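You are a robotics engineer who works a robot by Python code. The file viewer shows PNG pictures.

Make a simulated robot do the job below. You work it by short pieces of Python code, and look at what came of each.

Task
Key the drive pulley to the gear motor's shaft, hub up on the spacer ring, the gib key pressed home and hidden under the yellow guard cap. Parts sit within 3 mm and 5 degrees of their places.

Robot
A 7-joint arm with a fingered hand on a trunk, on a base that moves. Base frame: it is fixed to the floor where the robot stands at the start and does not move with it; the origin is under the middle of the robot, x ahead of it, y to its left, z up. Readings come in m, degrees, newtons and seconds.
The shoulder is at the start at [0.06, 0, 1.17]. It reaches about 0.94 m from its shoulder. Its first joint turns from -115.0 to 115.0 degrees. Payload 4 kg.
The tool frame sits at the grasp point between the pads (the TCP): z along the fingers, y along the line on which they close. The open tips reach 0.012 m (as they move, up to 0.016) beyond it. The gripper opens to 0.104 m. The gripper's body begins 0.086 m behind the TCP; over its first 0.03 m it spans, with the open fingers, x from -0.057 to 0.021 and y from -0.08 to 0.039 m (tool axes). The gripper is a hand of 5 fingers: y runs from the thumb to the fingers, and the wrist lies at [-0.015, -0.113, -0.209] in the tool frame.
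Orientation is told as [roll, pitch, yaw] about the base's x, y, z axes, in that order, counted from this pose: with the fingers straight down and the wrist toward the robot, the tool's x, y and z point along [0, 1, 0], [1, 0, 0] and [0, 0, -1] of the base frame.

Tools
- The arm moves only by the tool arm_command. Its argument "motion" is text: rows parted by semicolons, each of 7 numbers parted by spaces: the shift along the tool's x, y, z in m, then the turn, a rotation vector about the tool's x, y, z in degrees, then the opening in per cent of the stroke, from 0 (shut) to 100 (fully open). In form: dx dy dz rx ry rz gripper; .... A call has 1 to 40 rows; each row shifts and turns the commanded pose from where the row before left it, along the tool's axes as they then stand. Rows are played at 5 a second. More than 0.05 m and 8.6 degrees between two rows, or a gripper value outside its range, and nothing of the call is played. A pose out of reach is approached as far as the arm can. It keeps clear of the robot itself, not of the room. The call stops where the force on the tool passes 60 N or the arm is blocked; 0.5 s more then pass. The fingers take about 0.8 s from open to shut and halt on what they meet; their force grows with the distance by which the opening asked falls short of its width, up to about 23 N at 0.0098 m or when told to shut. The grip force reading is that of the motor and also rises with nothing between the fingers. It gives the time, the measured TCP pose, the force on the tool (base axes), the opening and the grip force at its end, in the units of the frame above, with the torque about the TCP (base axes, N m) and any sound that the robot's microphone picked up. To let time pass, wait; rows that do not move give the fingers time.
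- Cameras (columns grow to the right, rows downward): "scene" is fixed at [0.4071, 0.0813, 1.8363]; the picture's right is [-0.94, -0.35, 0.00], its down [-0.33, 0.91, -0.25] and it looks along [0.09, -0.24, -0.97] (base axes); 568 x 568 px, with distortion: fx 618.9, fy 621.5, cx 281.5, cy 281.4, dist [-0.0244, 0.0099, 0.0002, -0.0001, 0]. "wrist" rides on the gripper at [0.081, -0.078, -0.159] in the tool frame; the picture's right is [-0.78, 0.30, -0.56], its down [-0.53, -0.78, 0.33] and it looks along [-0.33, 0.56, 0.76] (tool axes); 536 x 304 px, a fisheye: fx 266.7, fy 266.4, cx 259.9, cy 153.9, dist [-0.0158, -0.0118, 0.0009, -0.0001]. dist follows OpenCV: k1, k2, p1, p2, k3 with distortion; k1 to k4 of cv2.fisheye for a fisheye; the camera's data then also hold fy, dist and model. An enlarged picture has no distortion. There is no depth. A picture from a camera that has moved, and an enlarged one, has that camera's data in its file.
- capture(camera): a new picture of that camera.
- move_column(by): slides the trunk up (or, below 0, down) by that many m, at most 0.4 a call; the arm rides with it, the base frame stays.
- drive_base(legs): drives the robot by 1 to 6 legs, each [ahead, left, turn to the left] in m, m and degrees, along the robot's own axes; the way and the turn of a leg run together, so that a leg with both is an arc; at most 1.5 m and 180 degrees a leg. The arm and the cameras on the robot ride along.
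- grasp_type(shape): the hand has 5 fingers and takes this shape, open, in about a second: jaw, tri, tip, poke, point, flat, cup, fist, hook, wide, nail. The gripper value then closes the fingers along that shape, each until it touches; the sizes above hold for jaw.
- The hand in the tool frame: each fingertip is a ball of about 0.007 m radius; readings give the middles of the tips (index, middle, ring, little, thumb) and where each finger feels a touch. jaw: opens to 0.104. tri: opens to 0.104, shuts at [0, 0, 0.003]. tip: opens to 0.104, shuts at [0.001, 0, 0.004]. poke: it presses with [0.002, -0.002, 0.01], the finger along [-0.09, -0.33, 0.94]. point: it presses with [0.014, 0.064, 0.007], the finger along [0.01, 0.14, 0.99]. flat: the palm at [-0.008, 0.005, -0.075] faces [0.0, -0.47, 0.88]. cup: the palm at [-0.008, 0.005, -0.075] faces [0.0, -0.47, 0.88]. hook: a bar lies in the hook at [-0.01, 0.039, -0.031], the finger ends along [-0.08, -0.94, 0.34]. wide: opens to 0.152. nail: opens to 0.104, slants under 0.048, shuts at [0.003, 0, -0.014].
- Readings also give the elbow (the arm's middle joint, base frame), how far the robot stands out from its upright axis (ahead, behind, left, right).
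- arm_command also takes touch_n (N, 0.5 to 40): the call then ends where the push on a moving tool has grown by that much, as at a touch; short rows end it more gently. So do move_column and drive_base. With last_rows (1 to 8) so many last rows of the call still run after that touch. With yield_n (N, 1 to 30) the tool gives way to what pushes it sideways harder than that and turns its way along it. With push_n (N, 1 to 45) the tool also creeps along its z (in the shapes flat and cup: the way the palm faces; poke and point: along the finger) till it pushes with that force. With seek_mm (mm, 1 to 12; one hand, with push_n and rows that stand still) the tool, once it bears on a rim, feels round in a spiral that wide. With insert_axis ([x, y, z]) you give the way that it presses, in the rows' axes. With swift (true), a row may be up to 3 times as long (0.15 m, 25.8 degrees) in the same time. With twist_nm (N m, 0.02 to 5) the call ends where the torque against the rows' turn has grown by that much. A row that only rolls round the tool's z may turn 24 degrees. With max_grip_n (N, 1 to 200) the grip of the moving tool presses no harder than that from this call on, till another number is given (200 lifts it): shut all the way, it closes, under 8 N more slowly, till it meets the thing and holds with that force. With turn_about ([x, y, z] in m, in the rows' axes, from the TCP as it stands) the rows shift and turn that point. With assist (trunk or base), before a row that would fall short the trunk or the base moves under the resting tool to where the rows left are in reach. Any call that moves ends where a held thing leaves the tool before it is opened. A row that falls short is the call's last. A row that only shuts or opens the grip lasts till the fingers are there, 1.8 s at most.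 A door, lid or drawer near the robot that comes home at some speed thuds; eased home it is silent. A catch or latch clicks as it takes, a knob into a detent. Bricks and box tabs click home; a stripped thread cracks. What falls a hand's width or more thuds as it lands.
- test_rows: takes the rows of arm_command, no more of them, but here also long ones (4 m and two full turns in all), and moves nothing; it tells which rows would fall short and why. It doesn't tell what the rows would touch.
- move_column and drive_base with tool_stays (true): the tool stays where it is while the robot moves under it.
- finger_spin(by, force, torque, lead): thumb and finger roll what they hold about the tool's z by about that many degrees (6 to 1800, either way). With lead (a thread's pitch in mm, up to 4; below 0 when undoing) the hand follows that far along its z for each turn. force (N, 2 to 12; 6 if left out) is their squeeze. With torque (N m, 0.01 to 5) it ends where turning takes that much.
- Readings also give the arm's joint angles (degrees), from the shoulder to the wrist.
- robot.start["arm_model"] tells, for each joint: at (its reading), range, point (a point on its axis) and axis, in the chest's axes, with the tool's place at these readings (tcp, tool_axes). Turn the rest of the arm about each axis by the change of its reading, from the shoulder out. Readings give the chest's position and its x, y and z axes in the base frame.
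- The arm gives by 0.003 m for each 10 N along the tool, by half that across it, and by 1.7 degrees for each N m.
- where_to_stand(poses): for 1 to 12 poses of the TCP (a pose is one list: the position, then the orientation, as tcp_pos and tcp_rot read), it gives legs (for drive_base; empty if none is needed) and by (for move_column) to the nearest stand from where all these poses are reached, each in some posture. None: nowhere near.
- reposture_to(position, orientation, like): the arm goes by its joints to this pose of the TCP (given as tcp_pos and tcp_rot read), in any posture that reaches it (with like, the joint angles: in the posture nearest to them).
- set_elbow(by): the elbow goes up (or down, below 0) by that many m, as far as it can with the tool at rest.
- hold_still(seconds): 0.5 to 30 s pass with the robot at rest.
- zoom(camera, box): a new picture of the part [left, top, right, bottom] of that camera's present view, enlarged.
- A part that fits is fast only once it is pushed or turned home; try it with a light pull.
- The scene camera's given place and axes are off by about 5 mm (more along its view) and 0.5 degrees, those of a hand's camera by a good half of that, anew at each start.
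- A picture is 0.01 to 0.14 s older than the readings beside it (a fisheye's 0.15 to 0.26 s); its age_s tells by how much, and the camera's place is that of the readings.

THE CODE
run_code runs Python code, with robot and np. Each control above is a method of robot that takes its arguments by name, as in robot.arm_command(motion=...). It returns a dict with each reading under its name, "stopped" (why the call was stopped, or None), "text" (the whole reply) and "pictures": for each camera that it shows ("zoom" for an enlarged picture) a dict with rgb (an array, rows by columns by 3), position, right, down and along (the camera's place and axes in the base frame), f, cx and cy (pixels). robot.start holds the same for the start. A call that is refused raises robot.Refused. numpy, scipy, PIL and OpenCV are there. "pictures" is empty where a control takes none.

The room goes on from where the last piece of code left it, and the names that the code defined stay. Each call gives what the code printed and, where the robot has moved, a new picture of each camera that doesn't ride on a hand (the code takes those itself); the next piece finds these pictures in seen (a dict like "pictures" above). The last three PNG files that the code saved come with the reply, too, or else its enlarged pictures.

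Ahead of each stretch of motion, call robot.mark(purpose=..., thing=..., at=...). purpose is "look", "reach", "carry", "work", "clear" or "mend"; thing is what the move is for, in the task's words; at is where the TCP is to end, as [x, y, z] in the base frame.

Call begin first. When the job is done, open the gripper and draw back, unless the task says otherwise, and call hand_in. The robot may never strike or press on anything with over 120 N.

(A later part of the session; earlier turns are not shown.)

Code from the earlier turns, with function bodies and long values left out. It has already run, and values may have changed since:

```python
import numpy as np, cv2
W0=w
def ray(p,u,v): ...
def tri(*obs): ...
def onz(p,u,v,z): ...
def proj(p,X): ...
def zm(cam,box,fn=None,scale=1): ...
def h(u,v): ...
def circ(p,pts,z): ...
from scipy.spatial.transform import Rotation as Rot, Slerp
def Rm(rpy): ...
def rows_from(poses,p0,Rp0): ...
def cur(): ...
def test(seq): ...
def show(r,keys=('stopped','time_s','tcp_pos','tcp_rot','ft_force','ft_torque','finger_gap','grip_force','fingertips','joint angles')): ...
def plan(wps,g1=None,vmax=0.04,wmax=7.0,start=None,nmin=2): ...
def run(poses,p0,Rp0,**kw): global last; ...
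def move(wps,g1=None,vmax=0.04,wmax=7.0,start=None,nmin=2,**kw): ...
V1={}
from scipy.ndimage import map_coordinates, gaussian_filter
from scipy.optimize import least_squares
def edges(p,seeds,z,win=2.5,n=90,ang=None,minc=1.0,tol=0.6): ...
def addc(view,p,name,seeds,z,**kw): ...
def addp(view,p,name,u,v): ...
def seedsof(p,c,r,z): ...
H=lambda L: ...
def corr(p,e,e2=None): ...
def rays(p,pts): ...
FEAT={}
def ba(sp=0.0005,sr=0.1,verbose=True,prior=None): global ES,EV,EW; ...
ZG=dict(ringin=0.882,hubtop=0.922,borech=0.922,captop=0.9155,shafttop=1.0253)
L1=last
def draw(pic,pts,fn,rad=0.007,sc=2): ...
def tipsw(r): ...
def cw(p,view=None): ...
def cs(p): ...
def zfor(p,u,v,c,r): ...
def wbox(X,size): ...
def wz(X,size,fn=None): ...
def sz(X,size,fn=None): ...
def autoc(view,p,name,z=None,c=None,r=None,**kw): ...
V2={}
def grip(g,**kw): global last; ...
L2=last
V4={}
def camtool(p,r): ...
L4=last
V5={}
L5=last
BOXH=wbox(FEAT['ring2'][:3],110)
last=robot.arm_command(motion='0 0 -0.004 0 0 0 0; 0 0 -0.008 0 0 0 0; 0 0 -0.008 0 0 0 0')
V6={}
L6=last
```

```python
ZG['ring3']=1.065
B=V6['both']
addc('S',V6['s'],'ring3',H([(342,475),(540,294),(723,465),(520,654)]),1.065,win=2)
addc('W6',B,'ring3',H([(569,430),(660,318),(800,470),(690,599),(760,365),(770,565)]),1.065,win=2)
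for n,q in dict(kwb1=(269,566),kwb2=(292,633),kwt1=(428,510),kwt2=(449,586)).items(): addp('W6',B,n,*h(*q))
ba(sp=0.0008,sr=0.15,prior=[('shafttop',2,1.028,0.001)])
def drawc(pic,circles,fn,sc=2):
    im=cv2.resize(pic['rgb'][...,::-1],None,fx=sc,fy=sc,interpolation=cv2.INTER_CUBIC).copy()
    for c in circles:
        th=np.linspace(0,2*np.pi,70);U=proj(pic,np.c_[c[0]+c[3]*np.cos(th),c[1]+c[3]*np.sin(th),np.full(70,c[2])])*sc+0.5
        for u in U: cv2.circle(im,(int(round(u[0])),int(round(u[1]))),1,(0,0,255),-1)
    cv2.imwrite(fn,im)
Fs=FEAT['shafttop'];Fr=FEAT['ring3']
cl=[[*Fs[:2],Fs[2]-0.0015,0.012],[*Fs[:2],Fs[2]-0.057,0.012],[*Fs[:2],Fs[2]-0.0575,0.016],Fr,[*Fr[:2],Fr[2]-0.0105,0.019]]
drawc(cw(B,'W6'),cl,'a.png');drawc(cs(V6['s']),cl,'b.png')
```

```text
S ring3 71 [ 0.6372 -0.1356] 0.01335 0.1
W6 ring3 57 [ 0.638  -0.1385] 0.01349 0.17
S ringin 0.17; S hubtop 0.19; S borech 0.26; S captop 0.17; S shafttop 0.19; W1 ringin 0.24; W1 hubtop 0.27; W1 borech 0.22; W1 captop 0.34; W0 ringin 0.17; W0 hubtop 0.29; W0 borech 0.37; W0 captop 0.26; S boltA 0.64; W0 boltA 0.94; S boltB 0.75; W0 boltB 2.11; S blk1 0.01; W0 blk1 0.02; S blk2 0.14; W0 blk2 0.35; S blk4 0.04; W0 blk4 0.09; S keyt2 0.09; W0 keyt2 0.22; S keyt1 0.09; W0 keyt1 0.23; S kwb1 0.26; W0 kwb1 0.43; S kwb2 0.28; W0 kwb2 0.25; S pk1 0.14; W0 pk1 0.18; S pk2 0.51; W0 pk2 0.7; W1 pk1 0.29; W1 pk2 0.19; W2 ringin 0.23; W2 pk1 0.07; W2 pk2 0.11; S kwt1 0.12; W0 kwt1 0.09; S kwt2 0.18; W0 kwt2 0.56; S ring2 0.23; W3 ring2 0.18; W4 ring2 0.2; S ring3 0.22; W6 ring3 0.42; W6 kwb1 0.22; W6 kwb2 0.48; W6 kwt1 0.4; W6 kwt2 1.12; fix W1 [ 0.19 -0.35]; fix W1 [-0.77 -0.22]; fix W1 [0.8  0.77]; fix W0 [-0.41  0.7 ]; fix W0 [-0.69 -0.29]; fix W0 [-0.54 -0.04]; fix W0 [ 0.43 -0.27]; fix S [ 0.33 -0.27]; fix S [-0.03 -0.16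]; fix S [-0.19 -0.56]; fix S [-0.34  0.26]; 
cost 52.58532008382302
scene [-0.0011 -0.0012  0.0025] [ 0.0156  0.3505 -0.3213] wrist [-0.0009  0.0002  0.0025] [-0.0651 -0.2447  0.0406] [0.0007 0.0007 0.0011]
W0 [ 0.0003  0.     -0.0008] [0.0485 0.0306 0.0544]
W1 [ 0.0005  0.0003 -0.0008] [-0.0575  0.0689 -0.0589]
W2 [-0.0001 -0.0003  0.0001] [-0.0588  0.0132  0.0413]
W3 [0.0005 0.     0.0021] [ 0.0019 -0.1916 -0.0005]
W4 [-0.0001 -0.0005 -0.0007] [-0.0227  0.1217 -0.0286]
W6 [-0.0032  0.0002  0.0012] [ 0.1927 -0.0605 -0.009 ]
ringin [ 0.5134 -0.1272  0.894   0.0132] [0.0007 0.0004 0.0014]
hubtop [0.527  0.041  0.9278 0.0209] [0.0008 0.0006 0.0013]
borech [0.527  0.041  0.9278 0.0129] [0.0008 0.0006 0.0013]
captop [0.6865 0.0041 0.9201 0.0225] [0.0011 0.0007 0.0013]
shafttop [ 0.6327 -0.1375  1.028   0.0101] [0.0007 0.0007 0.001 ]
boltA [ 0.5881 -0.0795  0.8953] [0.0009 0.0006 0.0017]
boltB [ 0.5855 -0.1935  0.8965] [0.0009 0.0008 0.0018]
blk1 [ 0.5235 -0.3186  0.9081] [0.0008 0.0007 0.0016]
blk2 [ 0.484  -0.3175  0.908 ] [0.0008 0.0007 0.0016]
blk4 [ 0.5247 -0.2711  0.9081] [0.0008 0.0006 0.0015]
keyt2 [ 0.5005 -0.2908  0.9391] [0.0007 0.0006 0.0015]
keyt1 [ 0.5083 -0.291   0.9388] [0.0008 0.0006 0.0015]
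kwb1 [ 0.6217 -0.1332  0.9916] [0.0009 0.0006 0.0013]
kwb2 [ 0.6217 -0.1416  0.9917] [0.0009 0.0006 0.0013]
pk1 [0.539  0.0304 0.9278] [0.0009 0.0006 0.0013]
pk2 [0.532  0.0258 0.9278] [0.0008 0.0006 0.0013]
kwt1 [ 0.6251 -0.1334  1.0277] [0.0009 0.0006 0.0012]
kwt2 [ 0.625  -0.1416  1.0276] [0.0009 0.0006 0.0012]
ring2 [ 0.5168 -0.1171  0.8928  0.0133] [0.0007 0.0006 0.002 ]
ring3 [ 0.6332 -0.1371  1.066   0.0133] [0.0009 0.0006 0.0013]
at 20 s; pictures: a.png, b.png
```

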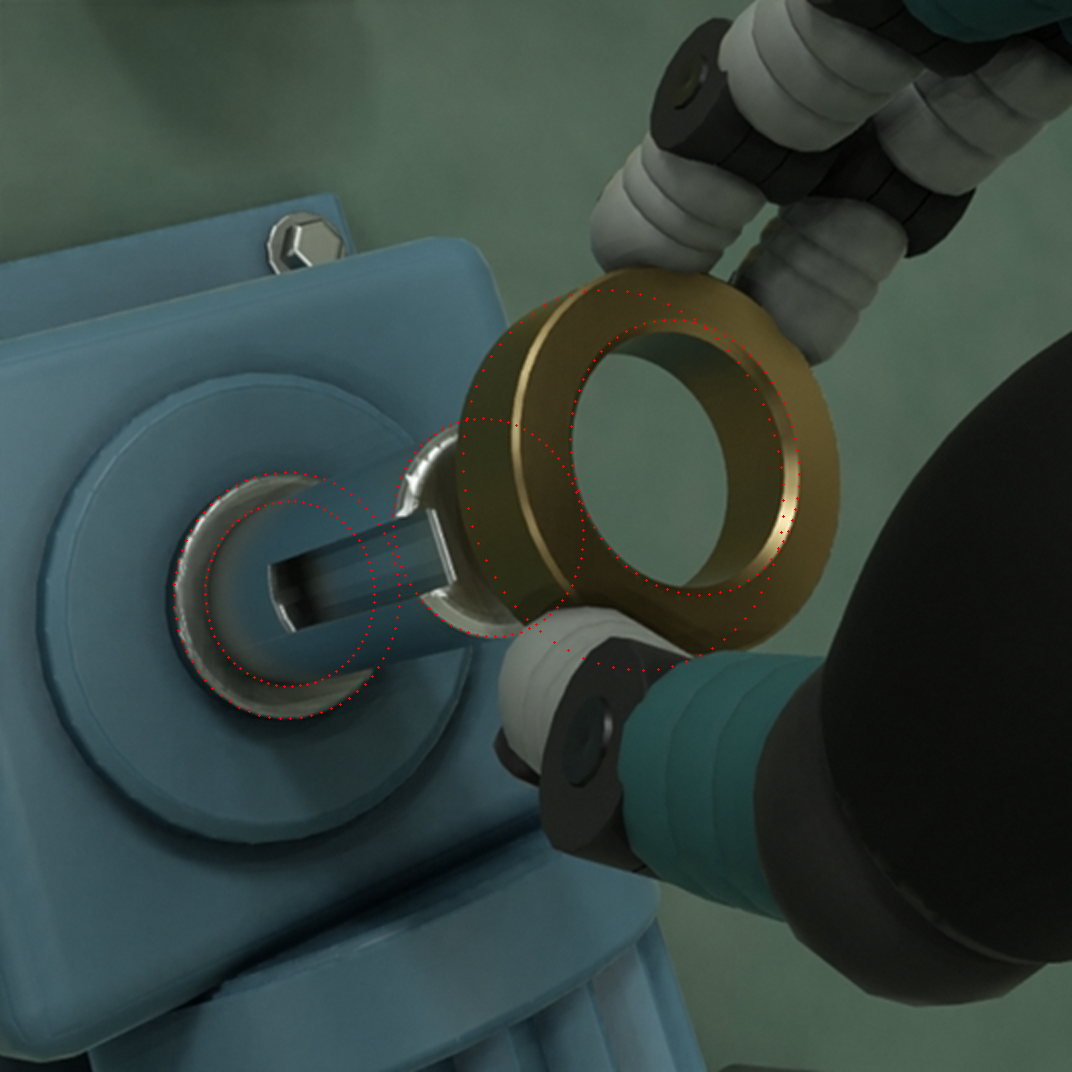

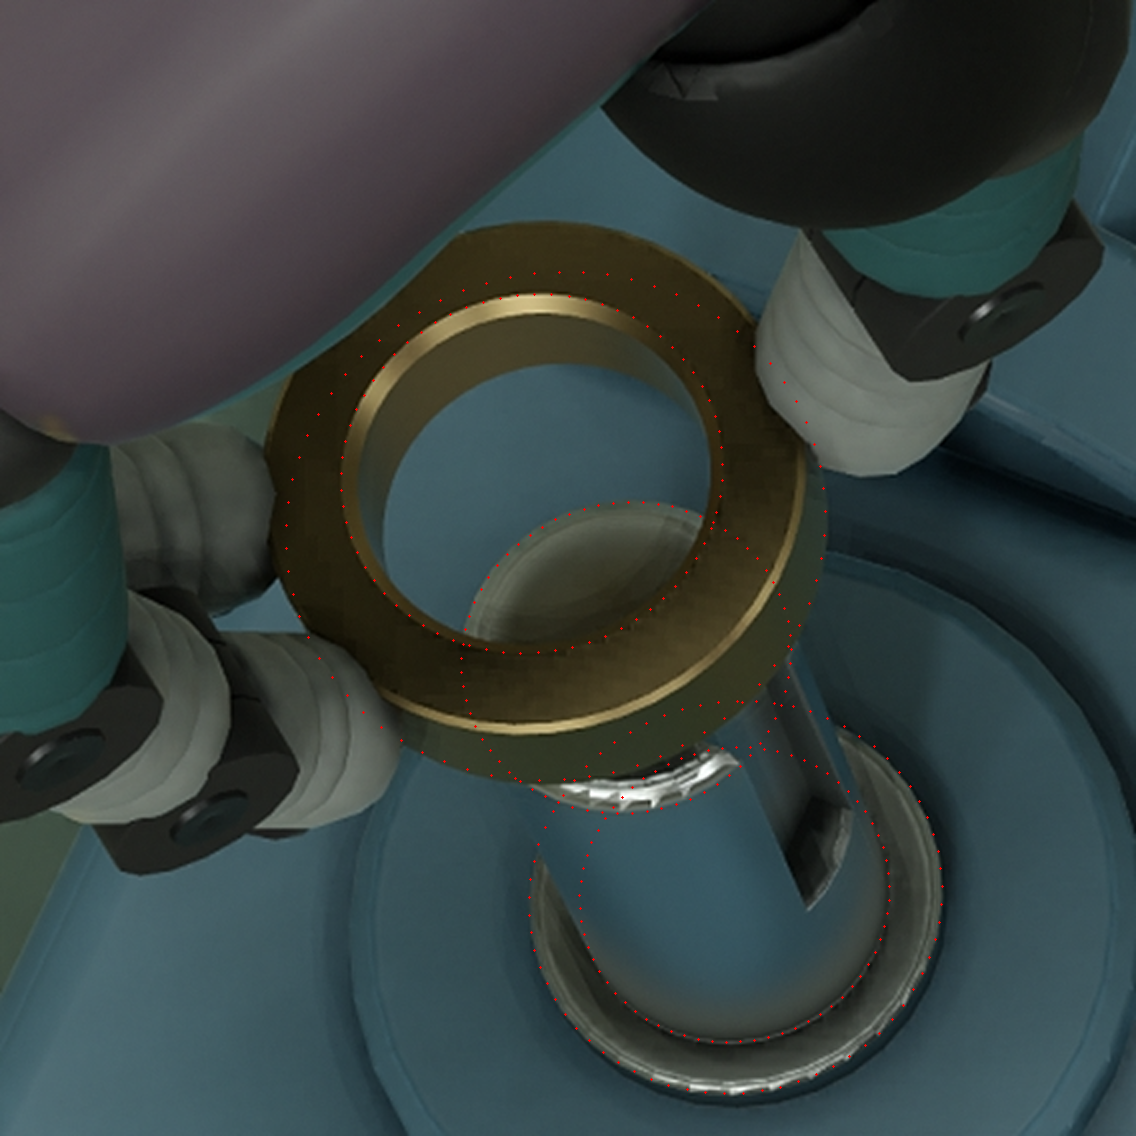

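```python
p,r=cur()
d=np.array([-0.0005,-0.0004,0])
Rc=Rm(r)
zs=[-0.005,-0.010,-0.015,-0.020,-0.024,-0.027,-0.030,-0.033]+list(np.arange(-0.038,-0.0801,-0.005))+[-0.081,-0.083,-0.085,-0.087]
poses=[(p+d*min(1,(i+1)/3)+[0,0,z],Rc,0) for i,z in enumerate(zs)]
run(poses,p,Rc,touch_n=3)
V7={};L7=last
V7['w']=zm('wrist',BOXH,'a.png',2)
V7['s']=sz([0.6327,-0.1375,0.99],60,'b.png')
```

```text
time_s: 25.4
tcp_pos: [0.6338, -0.1368, 0.98]
tcp_rot: [0.1, -0.1, 44.8]
ft_force: [-0.7, 1.2, 1.0]
ft_torque: [-0.02, 0.01, 0.02]
finger_gap: 0.0286
grip_force: 7.1
shape: tri
fingertips: [[0.0102, 0.0195, 0.0047], [-0.0093, 0.021, 0.0041], [-0.0249, -0.0046, -0.0654], [-0.0369, -0.0055, -0.0711], [0.0002, -0.026, 0.0036]]
touch: [[0.0085, 0.0162, 0.0052], [-0.0078, 0.0161, 0.0043], -, -, [-0.0003, -0.0201, 0.003]]
joint angles: [31.0, 50.3, 10.9, 76.1, 37.4, 46.6, -94.3]
elbow: [0.2923, -0.1398, 1.3919]
joints allow a turn about the tool's z of: [200.0, -90.0]
trunk travel left (down, up): [-0.75, 0.24]
robot x, y, heading: [0.0001, -0.0005, -0.1]
stands out: [0.694, 0.276, 0.276, 0.292]
chest position: [0.0017, -0.0004, 1.1687]
chest axes: [[1.0, 0.0, -0.0017], [0.0, 1.0, 0.0], [0.0017, 0.0, 1.0]]
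stopped in row 21: the force on the tool changed by as much as was asked; the commanded pose now lies on the row's line, as far along as the tool got
at 25 s; pictures: scene, a.png, b.png
```

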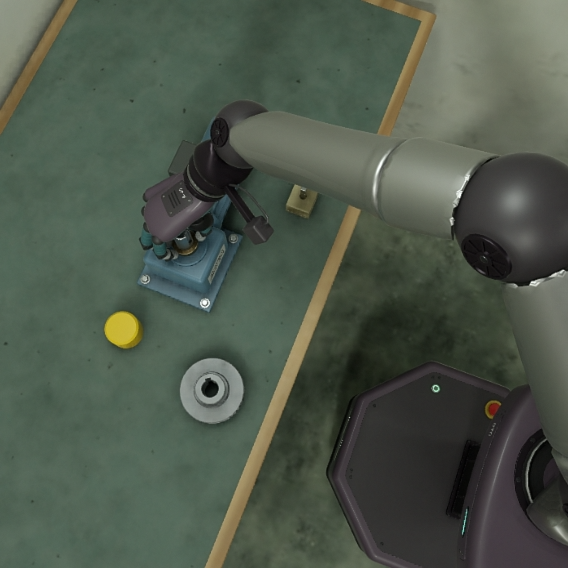

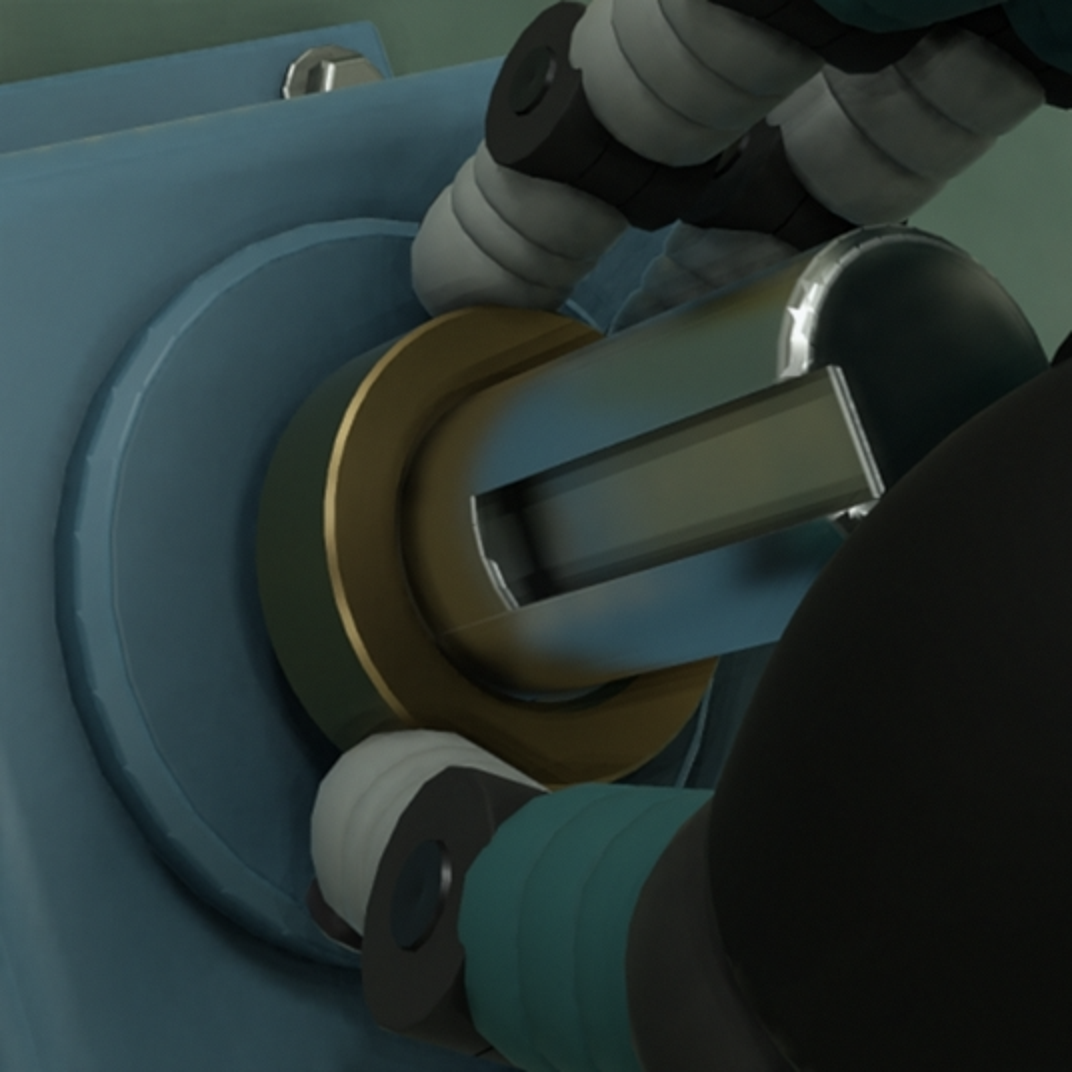

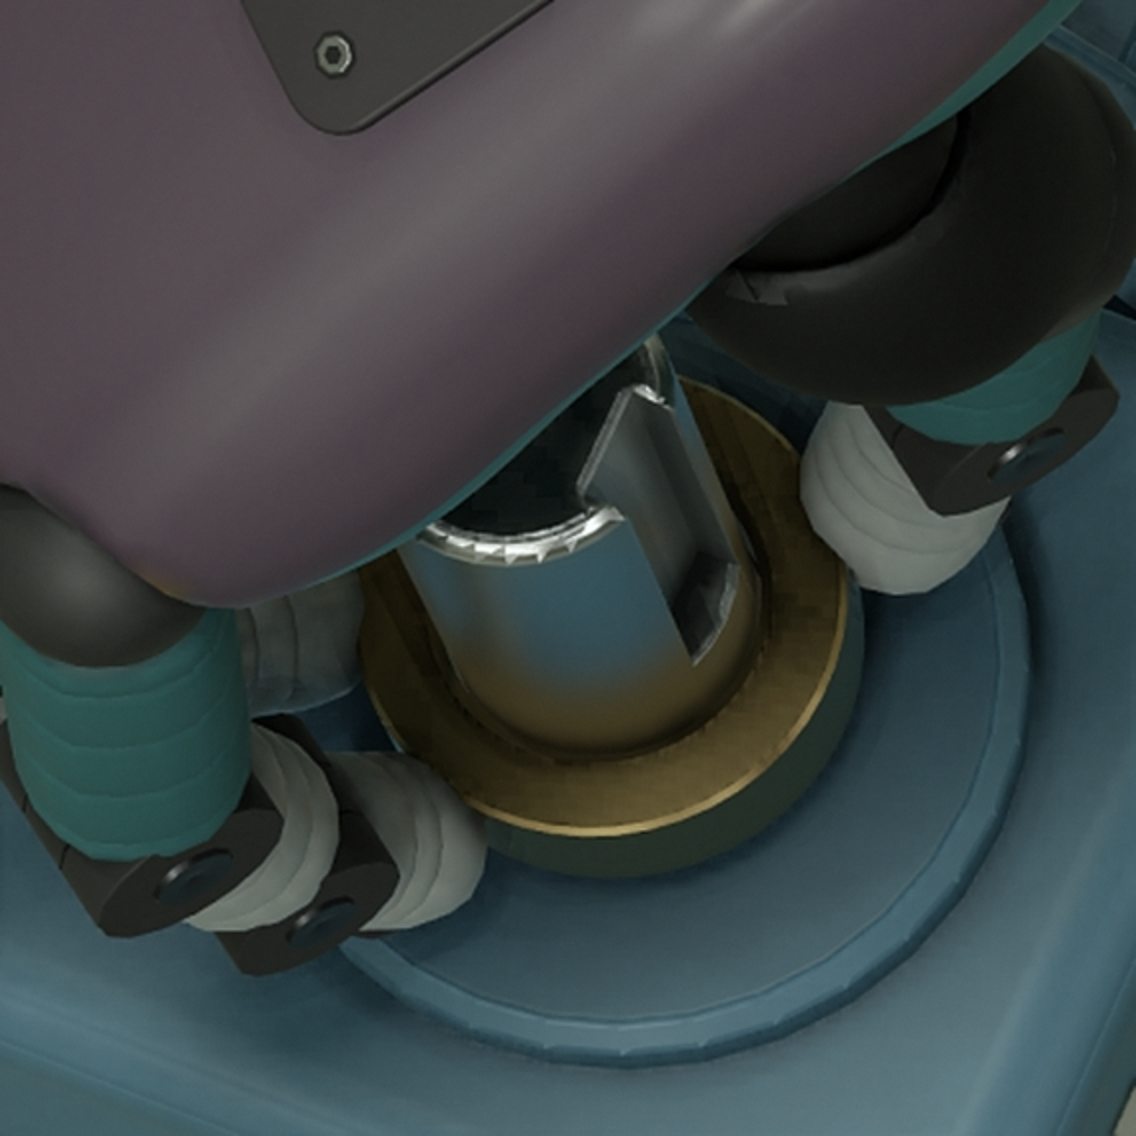

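```python
robot.mark(purpose='clear',thing='spacer ring',at=[0.6335,-0.137,1.05])
grip(52)
p,r=cur()
robot.mark(purpose='reach',thing='drive pulley',at=[0.527,0.041,0.9245])
move([((0.6335,-0.137,1.02),45),((0.628,-0.128,1.062),45),((0.565,-0.02,1.04),55),((0.528,0.040,0.975),62),((0.527,0.041,0.945),62)],g1=58,vmax=0.035)
V8={};L8=last
V8['hub']=wz(FEAT['hubtop'][:3],120,'a.png')
V8['ring']=sz([0.6327,-0.1375,0.995],50,'b.png')
```

```text
time_s: 27.0
tcp_pos: [0.6339, -0.1373, 0.9799]
tcp_rot: [0.1, -0.1, 44.8]
ft_force: [0.3, -0.6, -0.6]
mean force: [-0.36, 0.37, 0.1]
ft_torque: [-0.01, -0.01, 0.01]
finger_gap: 0.0544
grip_force: 0.0
shape: tri
fingertips: [[0.0091, 0.034, 0.0044], [-0.0081, 0.0336, 0.0046], [-0.0248, -0.0074, -0.0559], [-0.0362, -0.0092, -0.0624], [0.0001, -0.0348, 0.0035]]
joint angles: [31.1, 50.3, 10.9, 76.1, 37.4, 46.6, -94.4]
elbow: [0.2923, -0.1398, 1.3919]
joints allow a turn about the tool's z of: [200.0, -90.0]
trunk travel left (down, up): [-0.75, 0.24]
robot x, y, heading: [0.0001, -0.0005, -0.1]
stands out: [0.694, 0.276, 0.276, 0.293]
chest position: [0.0019, -0.0006, 1.1688]
chest axes: [[1.0, 0.0, -0.0018], [0.0, 1.0, 0.0002], [0.0018, -0.0002, 1.0]]
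time_s: 29.9
tcp_pos: [0.5266, 0.0433, 0.9445]
tcp_rot: [0.0, 0.0, 62.2]
ft_force: [-1.1, -1.1, 0.1]
ft_torque: [-0.02, -0.02, -0.02]
finger_gap: 0.0591
grip_force: 0.1
shape: tri
fingertips: [[0.0087, 0.0366, 0.0039], [-0.0075, 0.0371, 0.0037], [-0.0248, -0.0074, -0.0559], [-0.0362, -0.0092, -0.0624], [0.0, -0.0384, 0.003]]
joint angles: [26.3, 42.1, 22.5, 104.2, 42.2, 31.0, -108.8]
elbow: [0.2697, -0.1042, 1.4293]
joints allow a turn about the tool's z of: [360.0, -160.0]
trunk travel left (down, up): [-0.75, 0.24]
robot x, y, heading: [0.0001, -0.0005, -0.1]
stands out: [0.592, 0.276, 0.276, 0.276]
chest position: [0.0016, 0.0, 1.1687]
chest axes: [[1.0, 0.0, -0.0016], [0.0, 1.0, -0.0003], [0.0016, 0.0003, 1.0]]
at 30 s; pictures: scene, a.png, b.png
```

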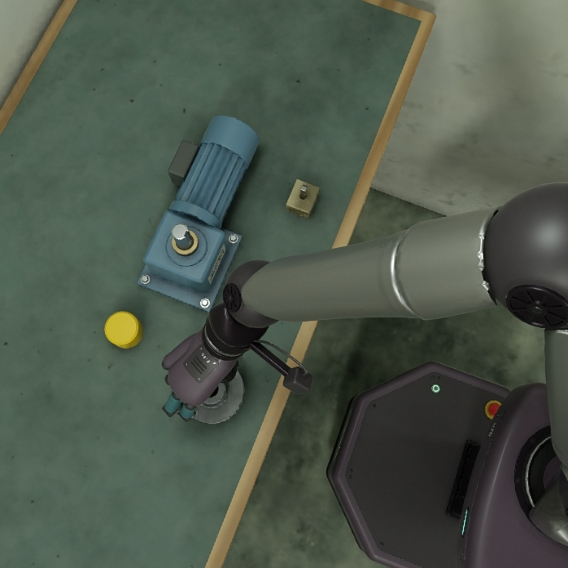

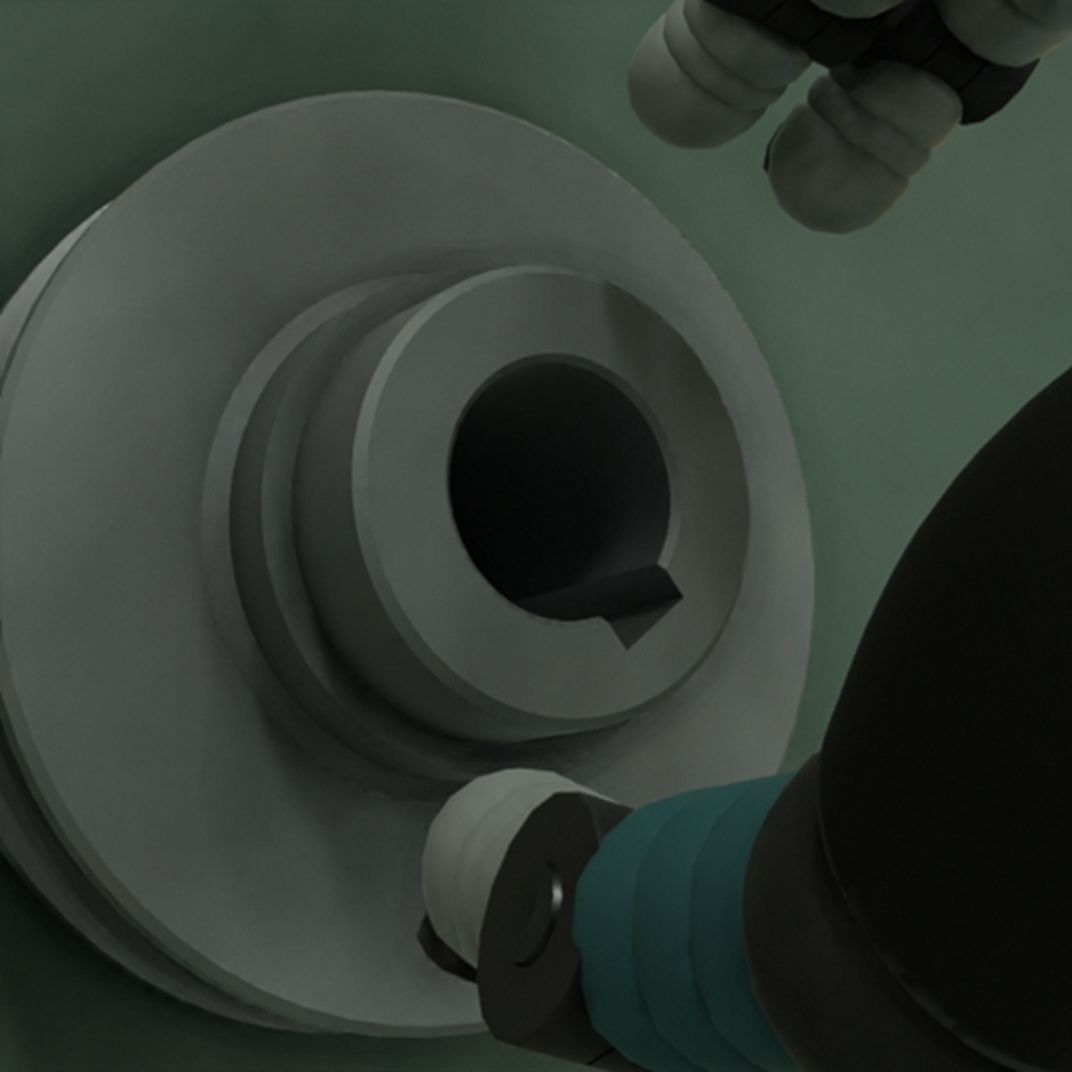

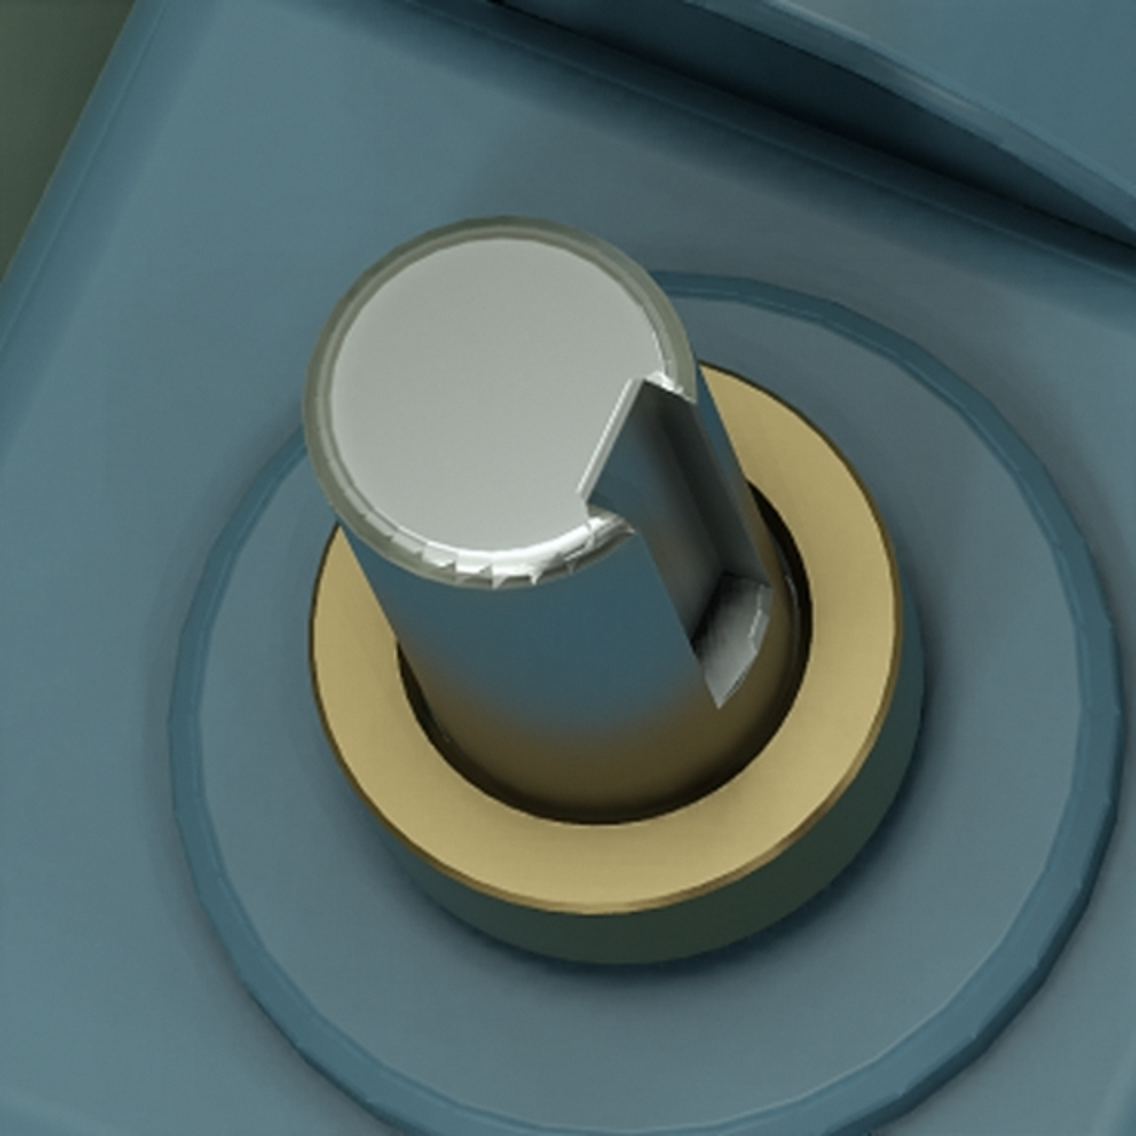

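```python
pairs=[(W0,robot.start),(V1['ring'],L1),(V2['held'],L2),(V4['ring'],L4),(V5['ring'],L5),(V6['both'],L6),(V7['w'],L7),(V8['hub'],L8)]
TC=np.mean([Rm(r['tcp_rot']).T@(p['position']-np.array(r['tcp_pos'])) for p,r in pairs],0)
RC=Rot.from_matrix([Rm(r['tcp_rot']).T@np.c_[p['right'],p['down'],p['along']] for p,r in pairs]).mean().as_matrix()
print(TC,RC.T)
TC=np.array([0.081,-0.078,-0.1595])
def relcam(p,rpy):
    """wrist camera placed relative to a TCP at the origin, base axes"""
    R=Rm(rpy);q=dict(p);q['position']=R@TC;C=R@RC;q['right'],q['down'],q['along']=C.T
    return corr(q,EW)
def fitc(q,pts,r,x0,tilt=False):
    def res(x):
        n=np.array([x[3],x[4],1.0]) if tilt else np.array([0,0,1.0])
        d=rays(q,pts);P=q['position']+d*(((x[:3]-q['position'])@n)/(d@n))[:,None]
        return (np.linalg.norm(P-x[:3],axis=1)-r)*1e3
    s=least_squares(res,np.r_[x0,0,0] if tilt else x0,x_scale=1e-3);return s.x,np.sqrt((s.fun**2).mean())
q=relcam(V5['up'],[0,0,45])
pts=edges(q,H([(399,520),(510,374),(681,570),(550,714),(635,425),(645,675)]),0.0,win=2)[0]
x,e=fitc(q,pts,0.01325,[0,0,0]);print('ring in hand (tool)',Rm([0,0,45]).T@x,e)
q=relcam(V8['hub'],[0,0,62.2])
pts=edges(q,H([(368,480),(535,274),(749,510),(570,718),(420,640)]),-0.017,win=2,ang=(120,330))[0]
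x,e=fitc(q,pts,0.02093,[0,0,-0.017]);print('hub',x,Rm([0,0,62.2]).T@x,e)
pts2=edges(q,H([(446,480),(550,353),(680,500),(560,622)]),-0.017,win=2)[0]
x2,e=fitc(q,pts2,0.0129,[0,0,-0.017]);print('bore',x2,e)
a=onz(q,*h(684,597),x[2]);b=onz(q,*h(628,649),x[2]);m=(a+b)/2-x;print('kw',np.degrees(np.arctan2(m[1],m[0])),np.linalg.norm(a-b))
print('step z',zfor.__name__)
drawc(q,[[*x,0.02093],[*x[:2],x[2]-0.014,0.022],[*x[:2],x[2]-0.014,0.025],[*x[:2],x[2]-0.021,0.025],[*x[:2],x[2]-0.023,0.047]],'a.png')
```

```text
[ 0.0811 -0.0779 -0.1598] [[-0.7765  0.2965 -0.556 ]
 [-0.5346 -0.777   0.3322]
 [-0.3335  0.5552  0.7619]]
ring in hand (tool) [-0.0017 -0.0014 -0.0011] 0.03845125089205089
hub [ 0.0015 -0.0006 -0.0189] [-0.0016  0.0002  0.0189] 0.03747878816252032
bore [ 0.0026 -0.0001 -0.0206] 0.052360161991624486
kw -55.71751677296178 0.008281324851385188
step z zfor
at 30 s; pictures: a.png
```

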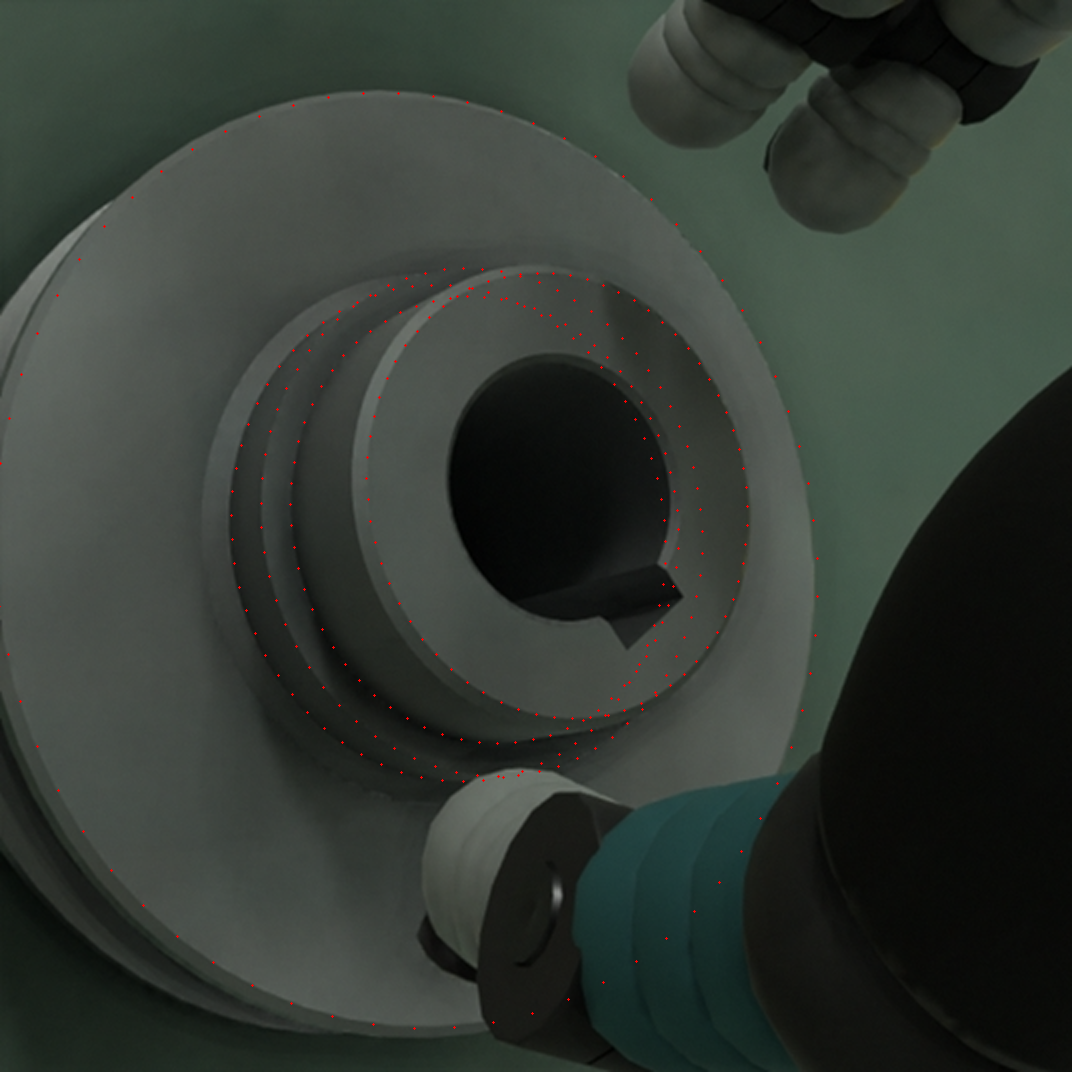

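```python
last=robot.arm_command(motion='0 0.0006 0.006 0 0 0 57; 0 0.0004 0.008 0 0 0 56; 0 0 0.0055 0 0 0 55; 0 0 0.0025 0 0 0 55');print(last['tcp_pos'],last['ft_force'])
grip(0,max_grip_n=200)
V9={};BOXP=[190,130,320,260]
V9['held']=zm('wrist',BOXP,'a.png',2);L9=last
```

```text
[0.527, 0.0426, 0.9222] [-0.5, 0.9, 0.0]
time_s: 32.6
tcp_pos: [0.5258, 0.0427, 0.922]
tcp_rot: [-0.1, -0.1, 62.3]
ft_force: [-1.7, 1.1, 0.8]
mean force: [-0.36, 0.18, -0.12]
ft_torque: [0.1, -0.02, 0.01]
finger_gap: 0.0359
grip_force: 21.4
shape: tri
fingertips: [[0.0088, 0.0241, 0.0043], [-0.0096, 0.0256, 0.0035], [-0.0256, -0.0072, -0.0587], [-0.0361, -0.0087, -0.0643], [0.0003, -0.027, 0.0036]]
touch: [[0.0077, 0.0202, 0.0045], [-0.0048, 0.0248, 0.0104], -, -, [0.0001, -0.0221, 0.0025]]
joint angles: [27.2, 45.8, 23.6, 103.9, 42.7, 28.4, -111.4]
elbow: [0.2854, -0.1149, 1.4134]
joints allow a turn about the tool's z of: [360.0, -160.0]
trunk travel left (down, up): [-0.75, 0.24]
robot x, y, heading: [0.0001, -0.0005, -0.1]
stands out: [0.592, 0.276, 0.276, 0.276]
chest position: [0.0013, -0.0006, 1.1688]
chest axes: [[1.0, 0.0, -0.0014], [0.0, 1.0, -0.0003], [0.0014, 0.0003, 1.0]]
at 33 s; pictures: scene, a.png
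```

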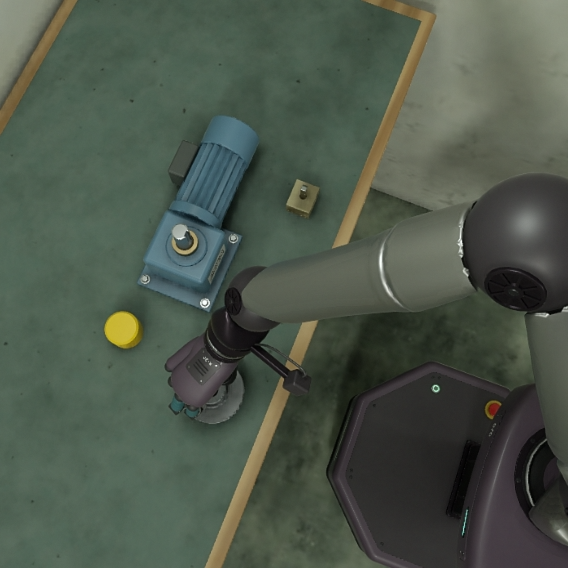

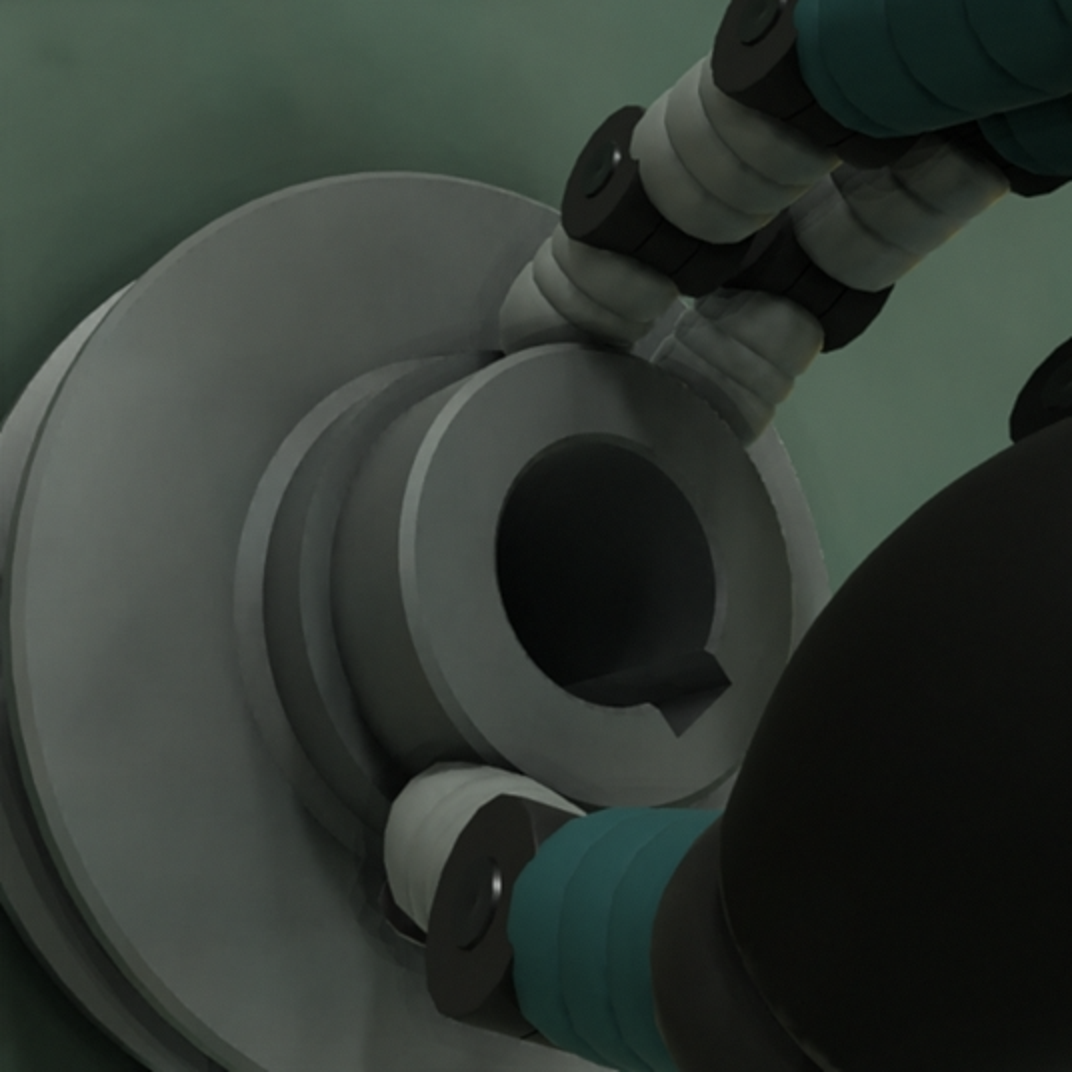

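```python
robot.mark(purpose='carry',thing='drive pulley',at=[0.6327,-0.1375,1.022])
last=robot.arm_command(motion='0 0 -0.003 0 0 0 0; 0 0 -0.007 0 0 0 0; 0 0 -0.010 0 0 0 0');print(last['text'])
V9['up']=zm('wrist',BOXP,'a.png',2)
def hubpose(p,yaw,seedo,seedi,kw,show=None):
    q=relcam(p,[0,0,yaw])
    pts=edges(q,H(seedo),0.003,win=2,ang=(yaw+40,yaw+190))[0]
    pts2=edges(q,H(seedi),0.003,win=2)[0]
    def res(x):
        n=np.array([x[3],x[4],1.0]);o=[]
        for P_,r in ((pts,0.02095),(pts2,0.0129)):
            d=rays(q,P_);P=q['position']+d*(((x[:3]-q['position'])@n)/(d@n))[:,None]
            o.append((np.linalg.norm(P-x[:3],axis=1)-r)*1e3)
        return np.concatenate(o)
    s=least_squares(res,[0,0,0.003,0,0],x_scale=1e-3,loss='soft_l1',f_scale=0.05);x=s.x
    a=onz(q,*h(*kw[0]),x[2]);b=onz(q,*h(*kw[1]),x[2]);m=(a+b)/2-x[:3]
    print('hub tool',Rm([0,0,yaw]).T@x[:3],'tilt',np.degrees(x[3:]),'rms',np.sqrt((s.fun**2).mean()),'kw rel',np.degrees(np.arctan2(m[1],m[0]))-yaw)
    return x
hubpose(V9['held'],62.2,[(414,545),(580,348),(791,600),(620,803),(470,715)],[(495,550),(600,433),(727,590),(610,708)],[(732,684),(679,738)])
print(np.abs(V9['up']['rgb'].astype(float)-V9['held']['rgb']).mean())
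```

```text
time_s: 33.8
tcp_pos: [0.5265, 0.0424, 0.9431]
tcp_rot: [-0.1, 0.2, 62.1]
ft_force: [-0.3, -1.4, -9.8]
ft_torque: [-0.01, 0.03, 0.02]
finger_gap: 0.032
grip_force: 23.0
shape: tri
fingertips: [[0.0088, 0.0241, 0.0043], [-0.0089, 0.0246, 0.0043], [-0.0255, -0.0043, -0.0649], [-0.0376, -0.0062, -0.0716], [0.0003, -0.027, 0.0036]]
touch: [[0.0075, 0.0193, 0.0046], [-0.0084, 0.0212, 0.0047], -, -, [0.0008, -0.0216, 0.0029]]
joint angles: [26.6, 42.6, 23.0, 104.2, 41.8, 30.5, -108.6]
elbow: [0.2718, -0.1055, 1.4306]
joints allow a turn about the tool's z of: [360.0, -160.0]
trunk travel left (down, up): [-0.75, 0.24]
robot x, y, heading: [0.0001, -0.0005, -0.1]
stands out: [0.593, 0.276, 0.276, 0.276]
chest position: [0.0017, 0.0004, 1.1698]
chest axes: [[1.0, 0.0, -0.0022], [0.0, 1.0, -0.0003], [0.0022, 0.0003, 1.0]]
hub tool [-0.0019 -0.0003 -0.0052] tilt [-0.21   -0.2338] rms 0.06930158079458154 kw rel -118.46987726204966
4.272693203757333
at 34 s; pictures: scene, a.png
```

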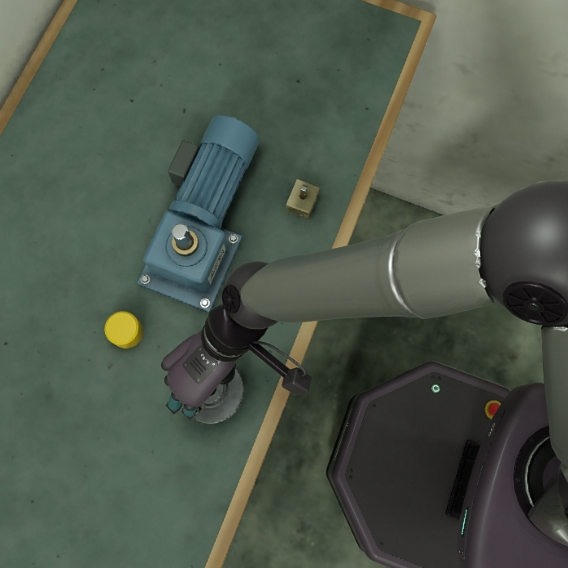

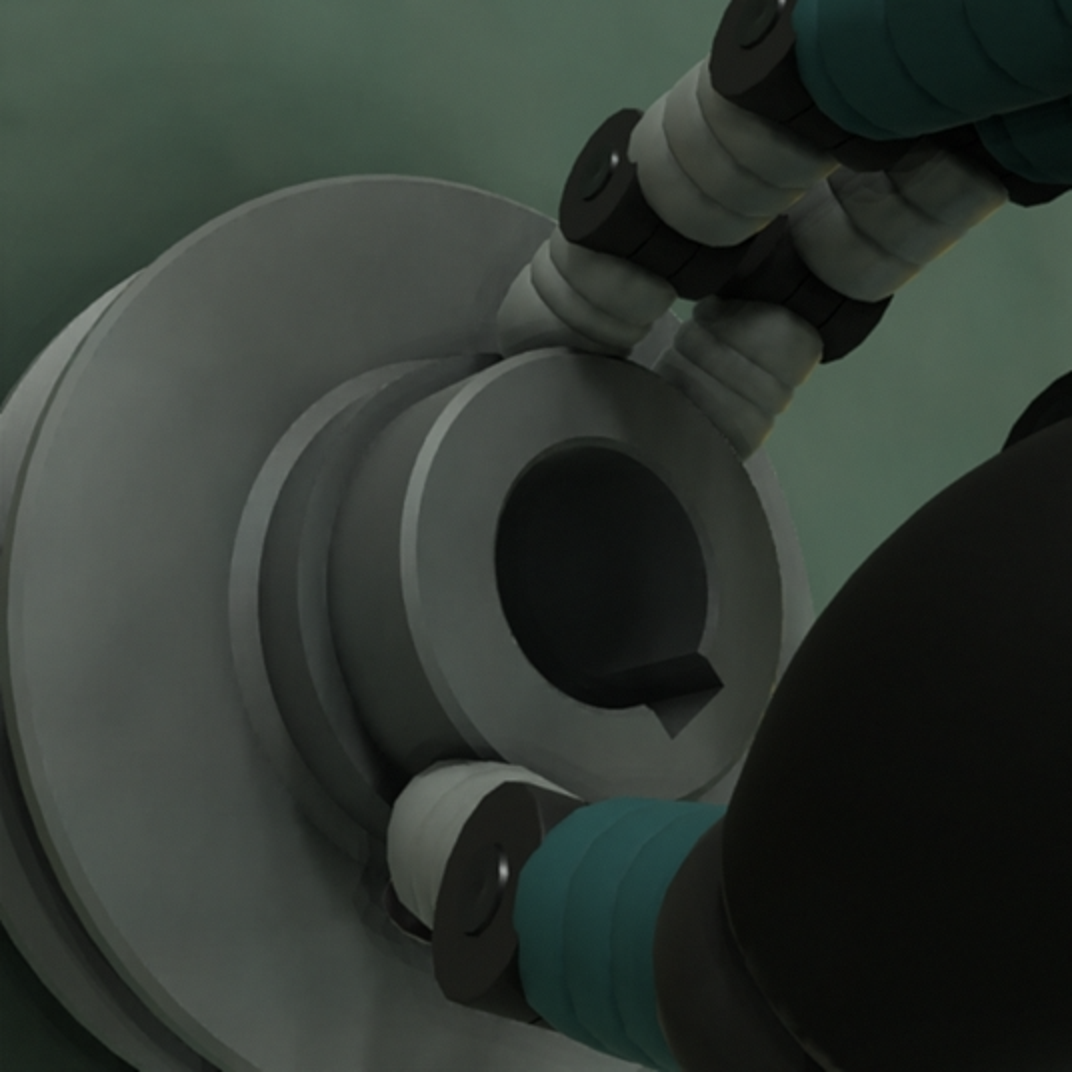

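```python
V9['up2']=zm('wrist',BOXP)
def frame(x):
    return Rot.from_rotvec([x[3],x[4],0]).as_matrix()
def cpts(x,r,z,th): return x[:3]+np.c_[r*np.cos(th),r*np.sin(th),np.full(len(th),z)]@frame(x).T
def medge(q,im,x,r,z,ang,win,n=50,minc=1.0):
    th=np.radians(np.linspace(*ang,n));U=proj(q,cpts(x,r,z,th));T=proj(q,cpts(x,r,z,th+.01))-U
    N=np.c_[T[:,1],-T[:,0]];N/=np.linalg.norm(N,axis=1)[:,None]
    s=np.arange(-win,win+.01,.1)
    def sm(o):
        Q=U[:,None,:]+N[:,None,:]*(s+o)[None,:,None]
        return np.array([map_coordinates(im[...,k],[Q[...,1],Q[...,0]],order=1) for k in range(3)])
    g=np.linalg.norm(sm(.6)-sm(-.6),axis=0);i=g.argmax(1)
    ok=(i>0)&(i<len(s)-1)&(g.max(1)>minc)&(U.min(1)>3)&(U.max(1)<im.shape[0]-4)
    return (U+N*s[i][:,None])[ok]
def cres(q,pts,x,r,z):
    Fm=frame(x);n=Fm[:,2];c=x[:3]+n*z
    d=rays(q,pts);P=q['position']+d*(((c-q['position'])@n)/(d@n))[:,None]
    return (np.linalg.norm(P-c,axis=1)-r)*1e3
def mfit(q,model,x0,wins=(3,2,1.5),tilt=True):
    im=gaussian_filter(q['rgb'].astype(float),(0.7,0.7,0));x=np.array(x0,float)
    for win in wins:
        E=[medge(q,im,x,r,z,a,win) for r,z,a in model]
        f=lambda y:np.concatenate([cres(q,e,y,r,z) for e,(r,z,a) in zip(E,model)]+([] if tilt else [(y[3:]-x0[3:])*1e4]))
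        s=least_squares(f,x,x_scale=1e-3,loss='cauchy',f_scale=0.08);x=s.x
    return x,[(len(e),round(float(np.median(cres(q,e,x,r,z))),2)) for e,(r,z,a) in zip(E,model)]
def mdraw(q,model,x,fn,sc=2):
    im=cv2.resize(q['rgb'][...,::-1],None,fx=sc,fy=sc,interpolation=cv2.INTER_CUBIC).copy()
    for r,z,a in model:
        for u in proj(q,cpts(x,r,z,np.radians(np.linspace(*a,40))))*sc+0.5: cv2.circle(im,(int(round(u[0])),int(round(u[1]))),1,(0,0,255),-1)
    cv2.imwrite(fn,im)
# in a frame with yaw 0 (x = tool y, y = tool x, z up)
PM=[(0.02095,0,(30,160)),(0.02095,0,(-100,-45)),(0.0129,0,(-90,215)),(0.025,-0.021,(60,160)),(0.022,-0.014,(60,160)),(0.0480,-0.024,(20,150))]
q=relcam(V9['held'],[0,0,0])
x,e=mfit(q,PM[:5],[-0.0003,-0.0019,0.0052,0,0],tilt=False);print(x,e);XH=x
mdraw(q,PM+[(0.047,-0.023,(20,150))],x,'a.png')
for k in ('up','up2'):
    q=relcam(V9[k],[0,0,0])
    x,e=mfit(q,PM[:5],XH+[0,0,-0.0003,-0.02,0],wins=(4,3,2,1.5));print(k,x[:3],np.degrees(x[3:]),e)
mdraw(q,PM+[(0.047,-0.023,(20,150))],x,'b.png')
```

```text
[-0.0003 -0.0019  0.0051  0.      0.    ] [(49, -0.02), (39, -0.02), (40, -0.01), (21, 0.13), (39, -0.01)]
up [-0.0008 -0.0018  0.0049] [2.1403 1.5725] [(49, -0.0), (48, -0.02), (44, 0.02), (50, 0.03), (36, -0.13)]
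up2 [-0.0008 -0.0018  0.0049] [2.1665 1.5353] [(49, -0.0), (48, -0.02), (43, 0.02), (50, 0.03), (38, -0.13)]
at 34 s; pictures: a.png, b.png
```

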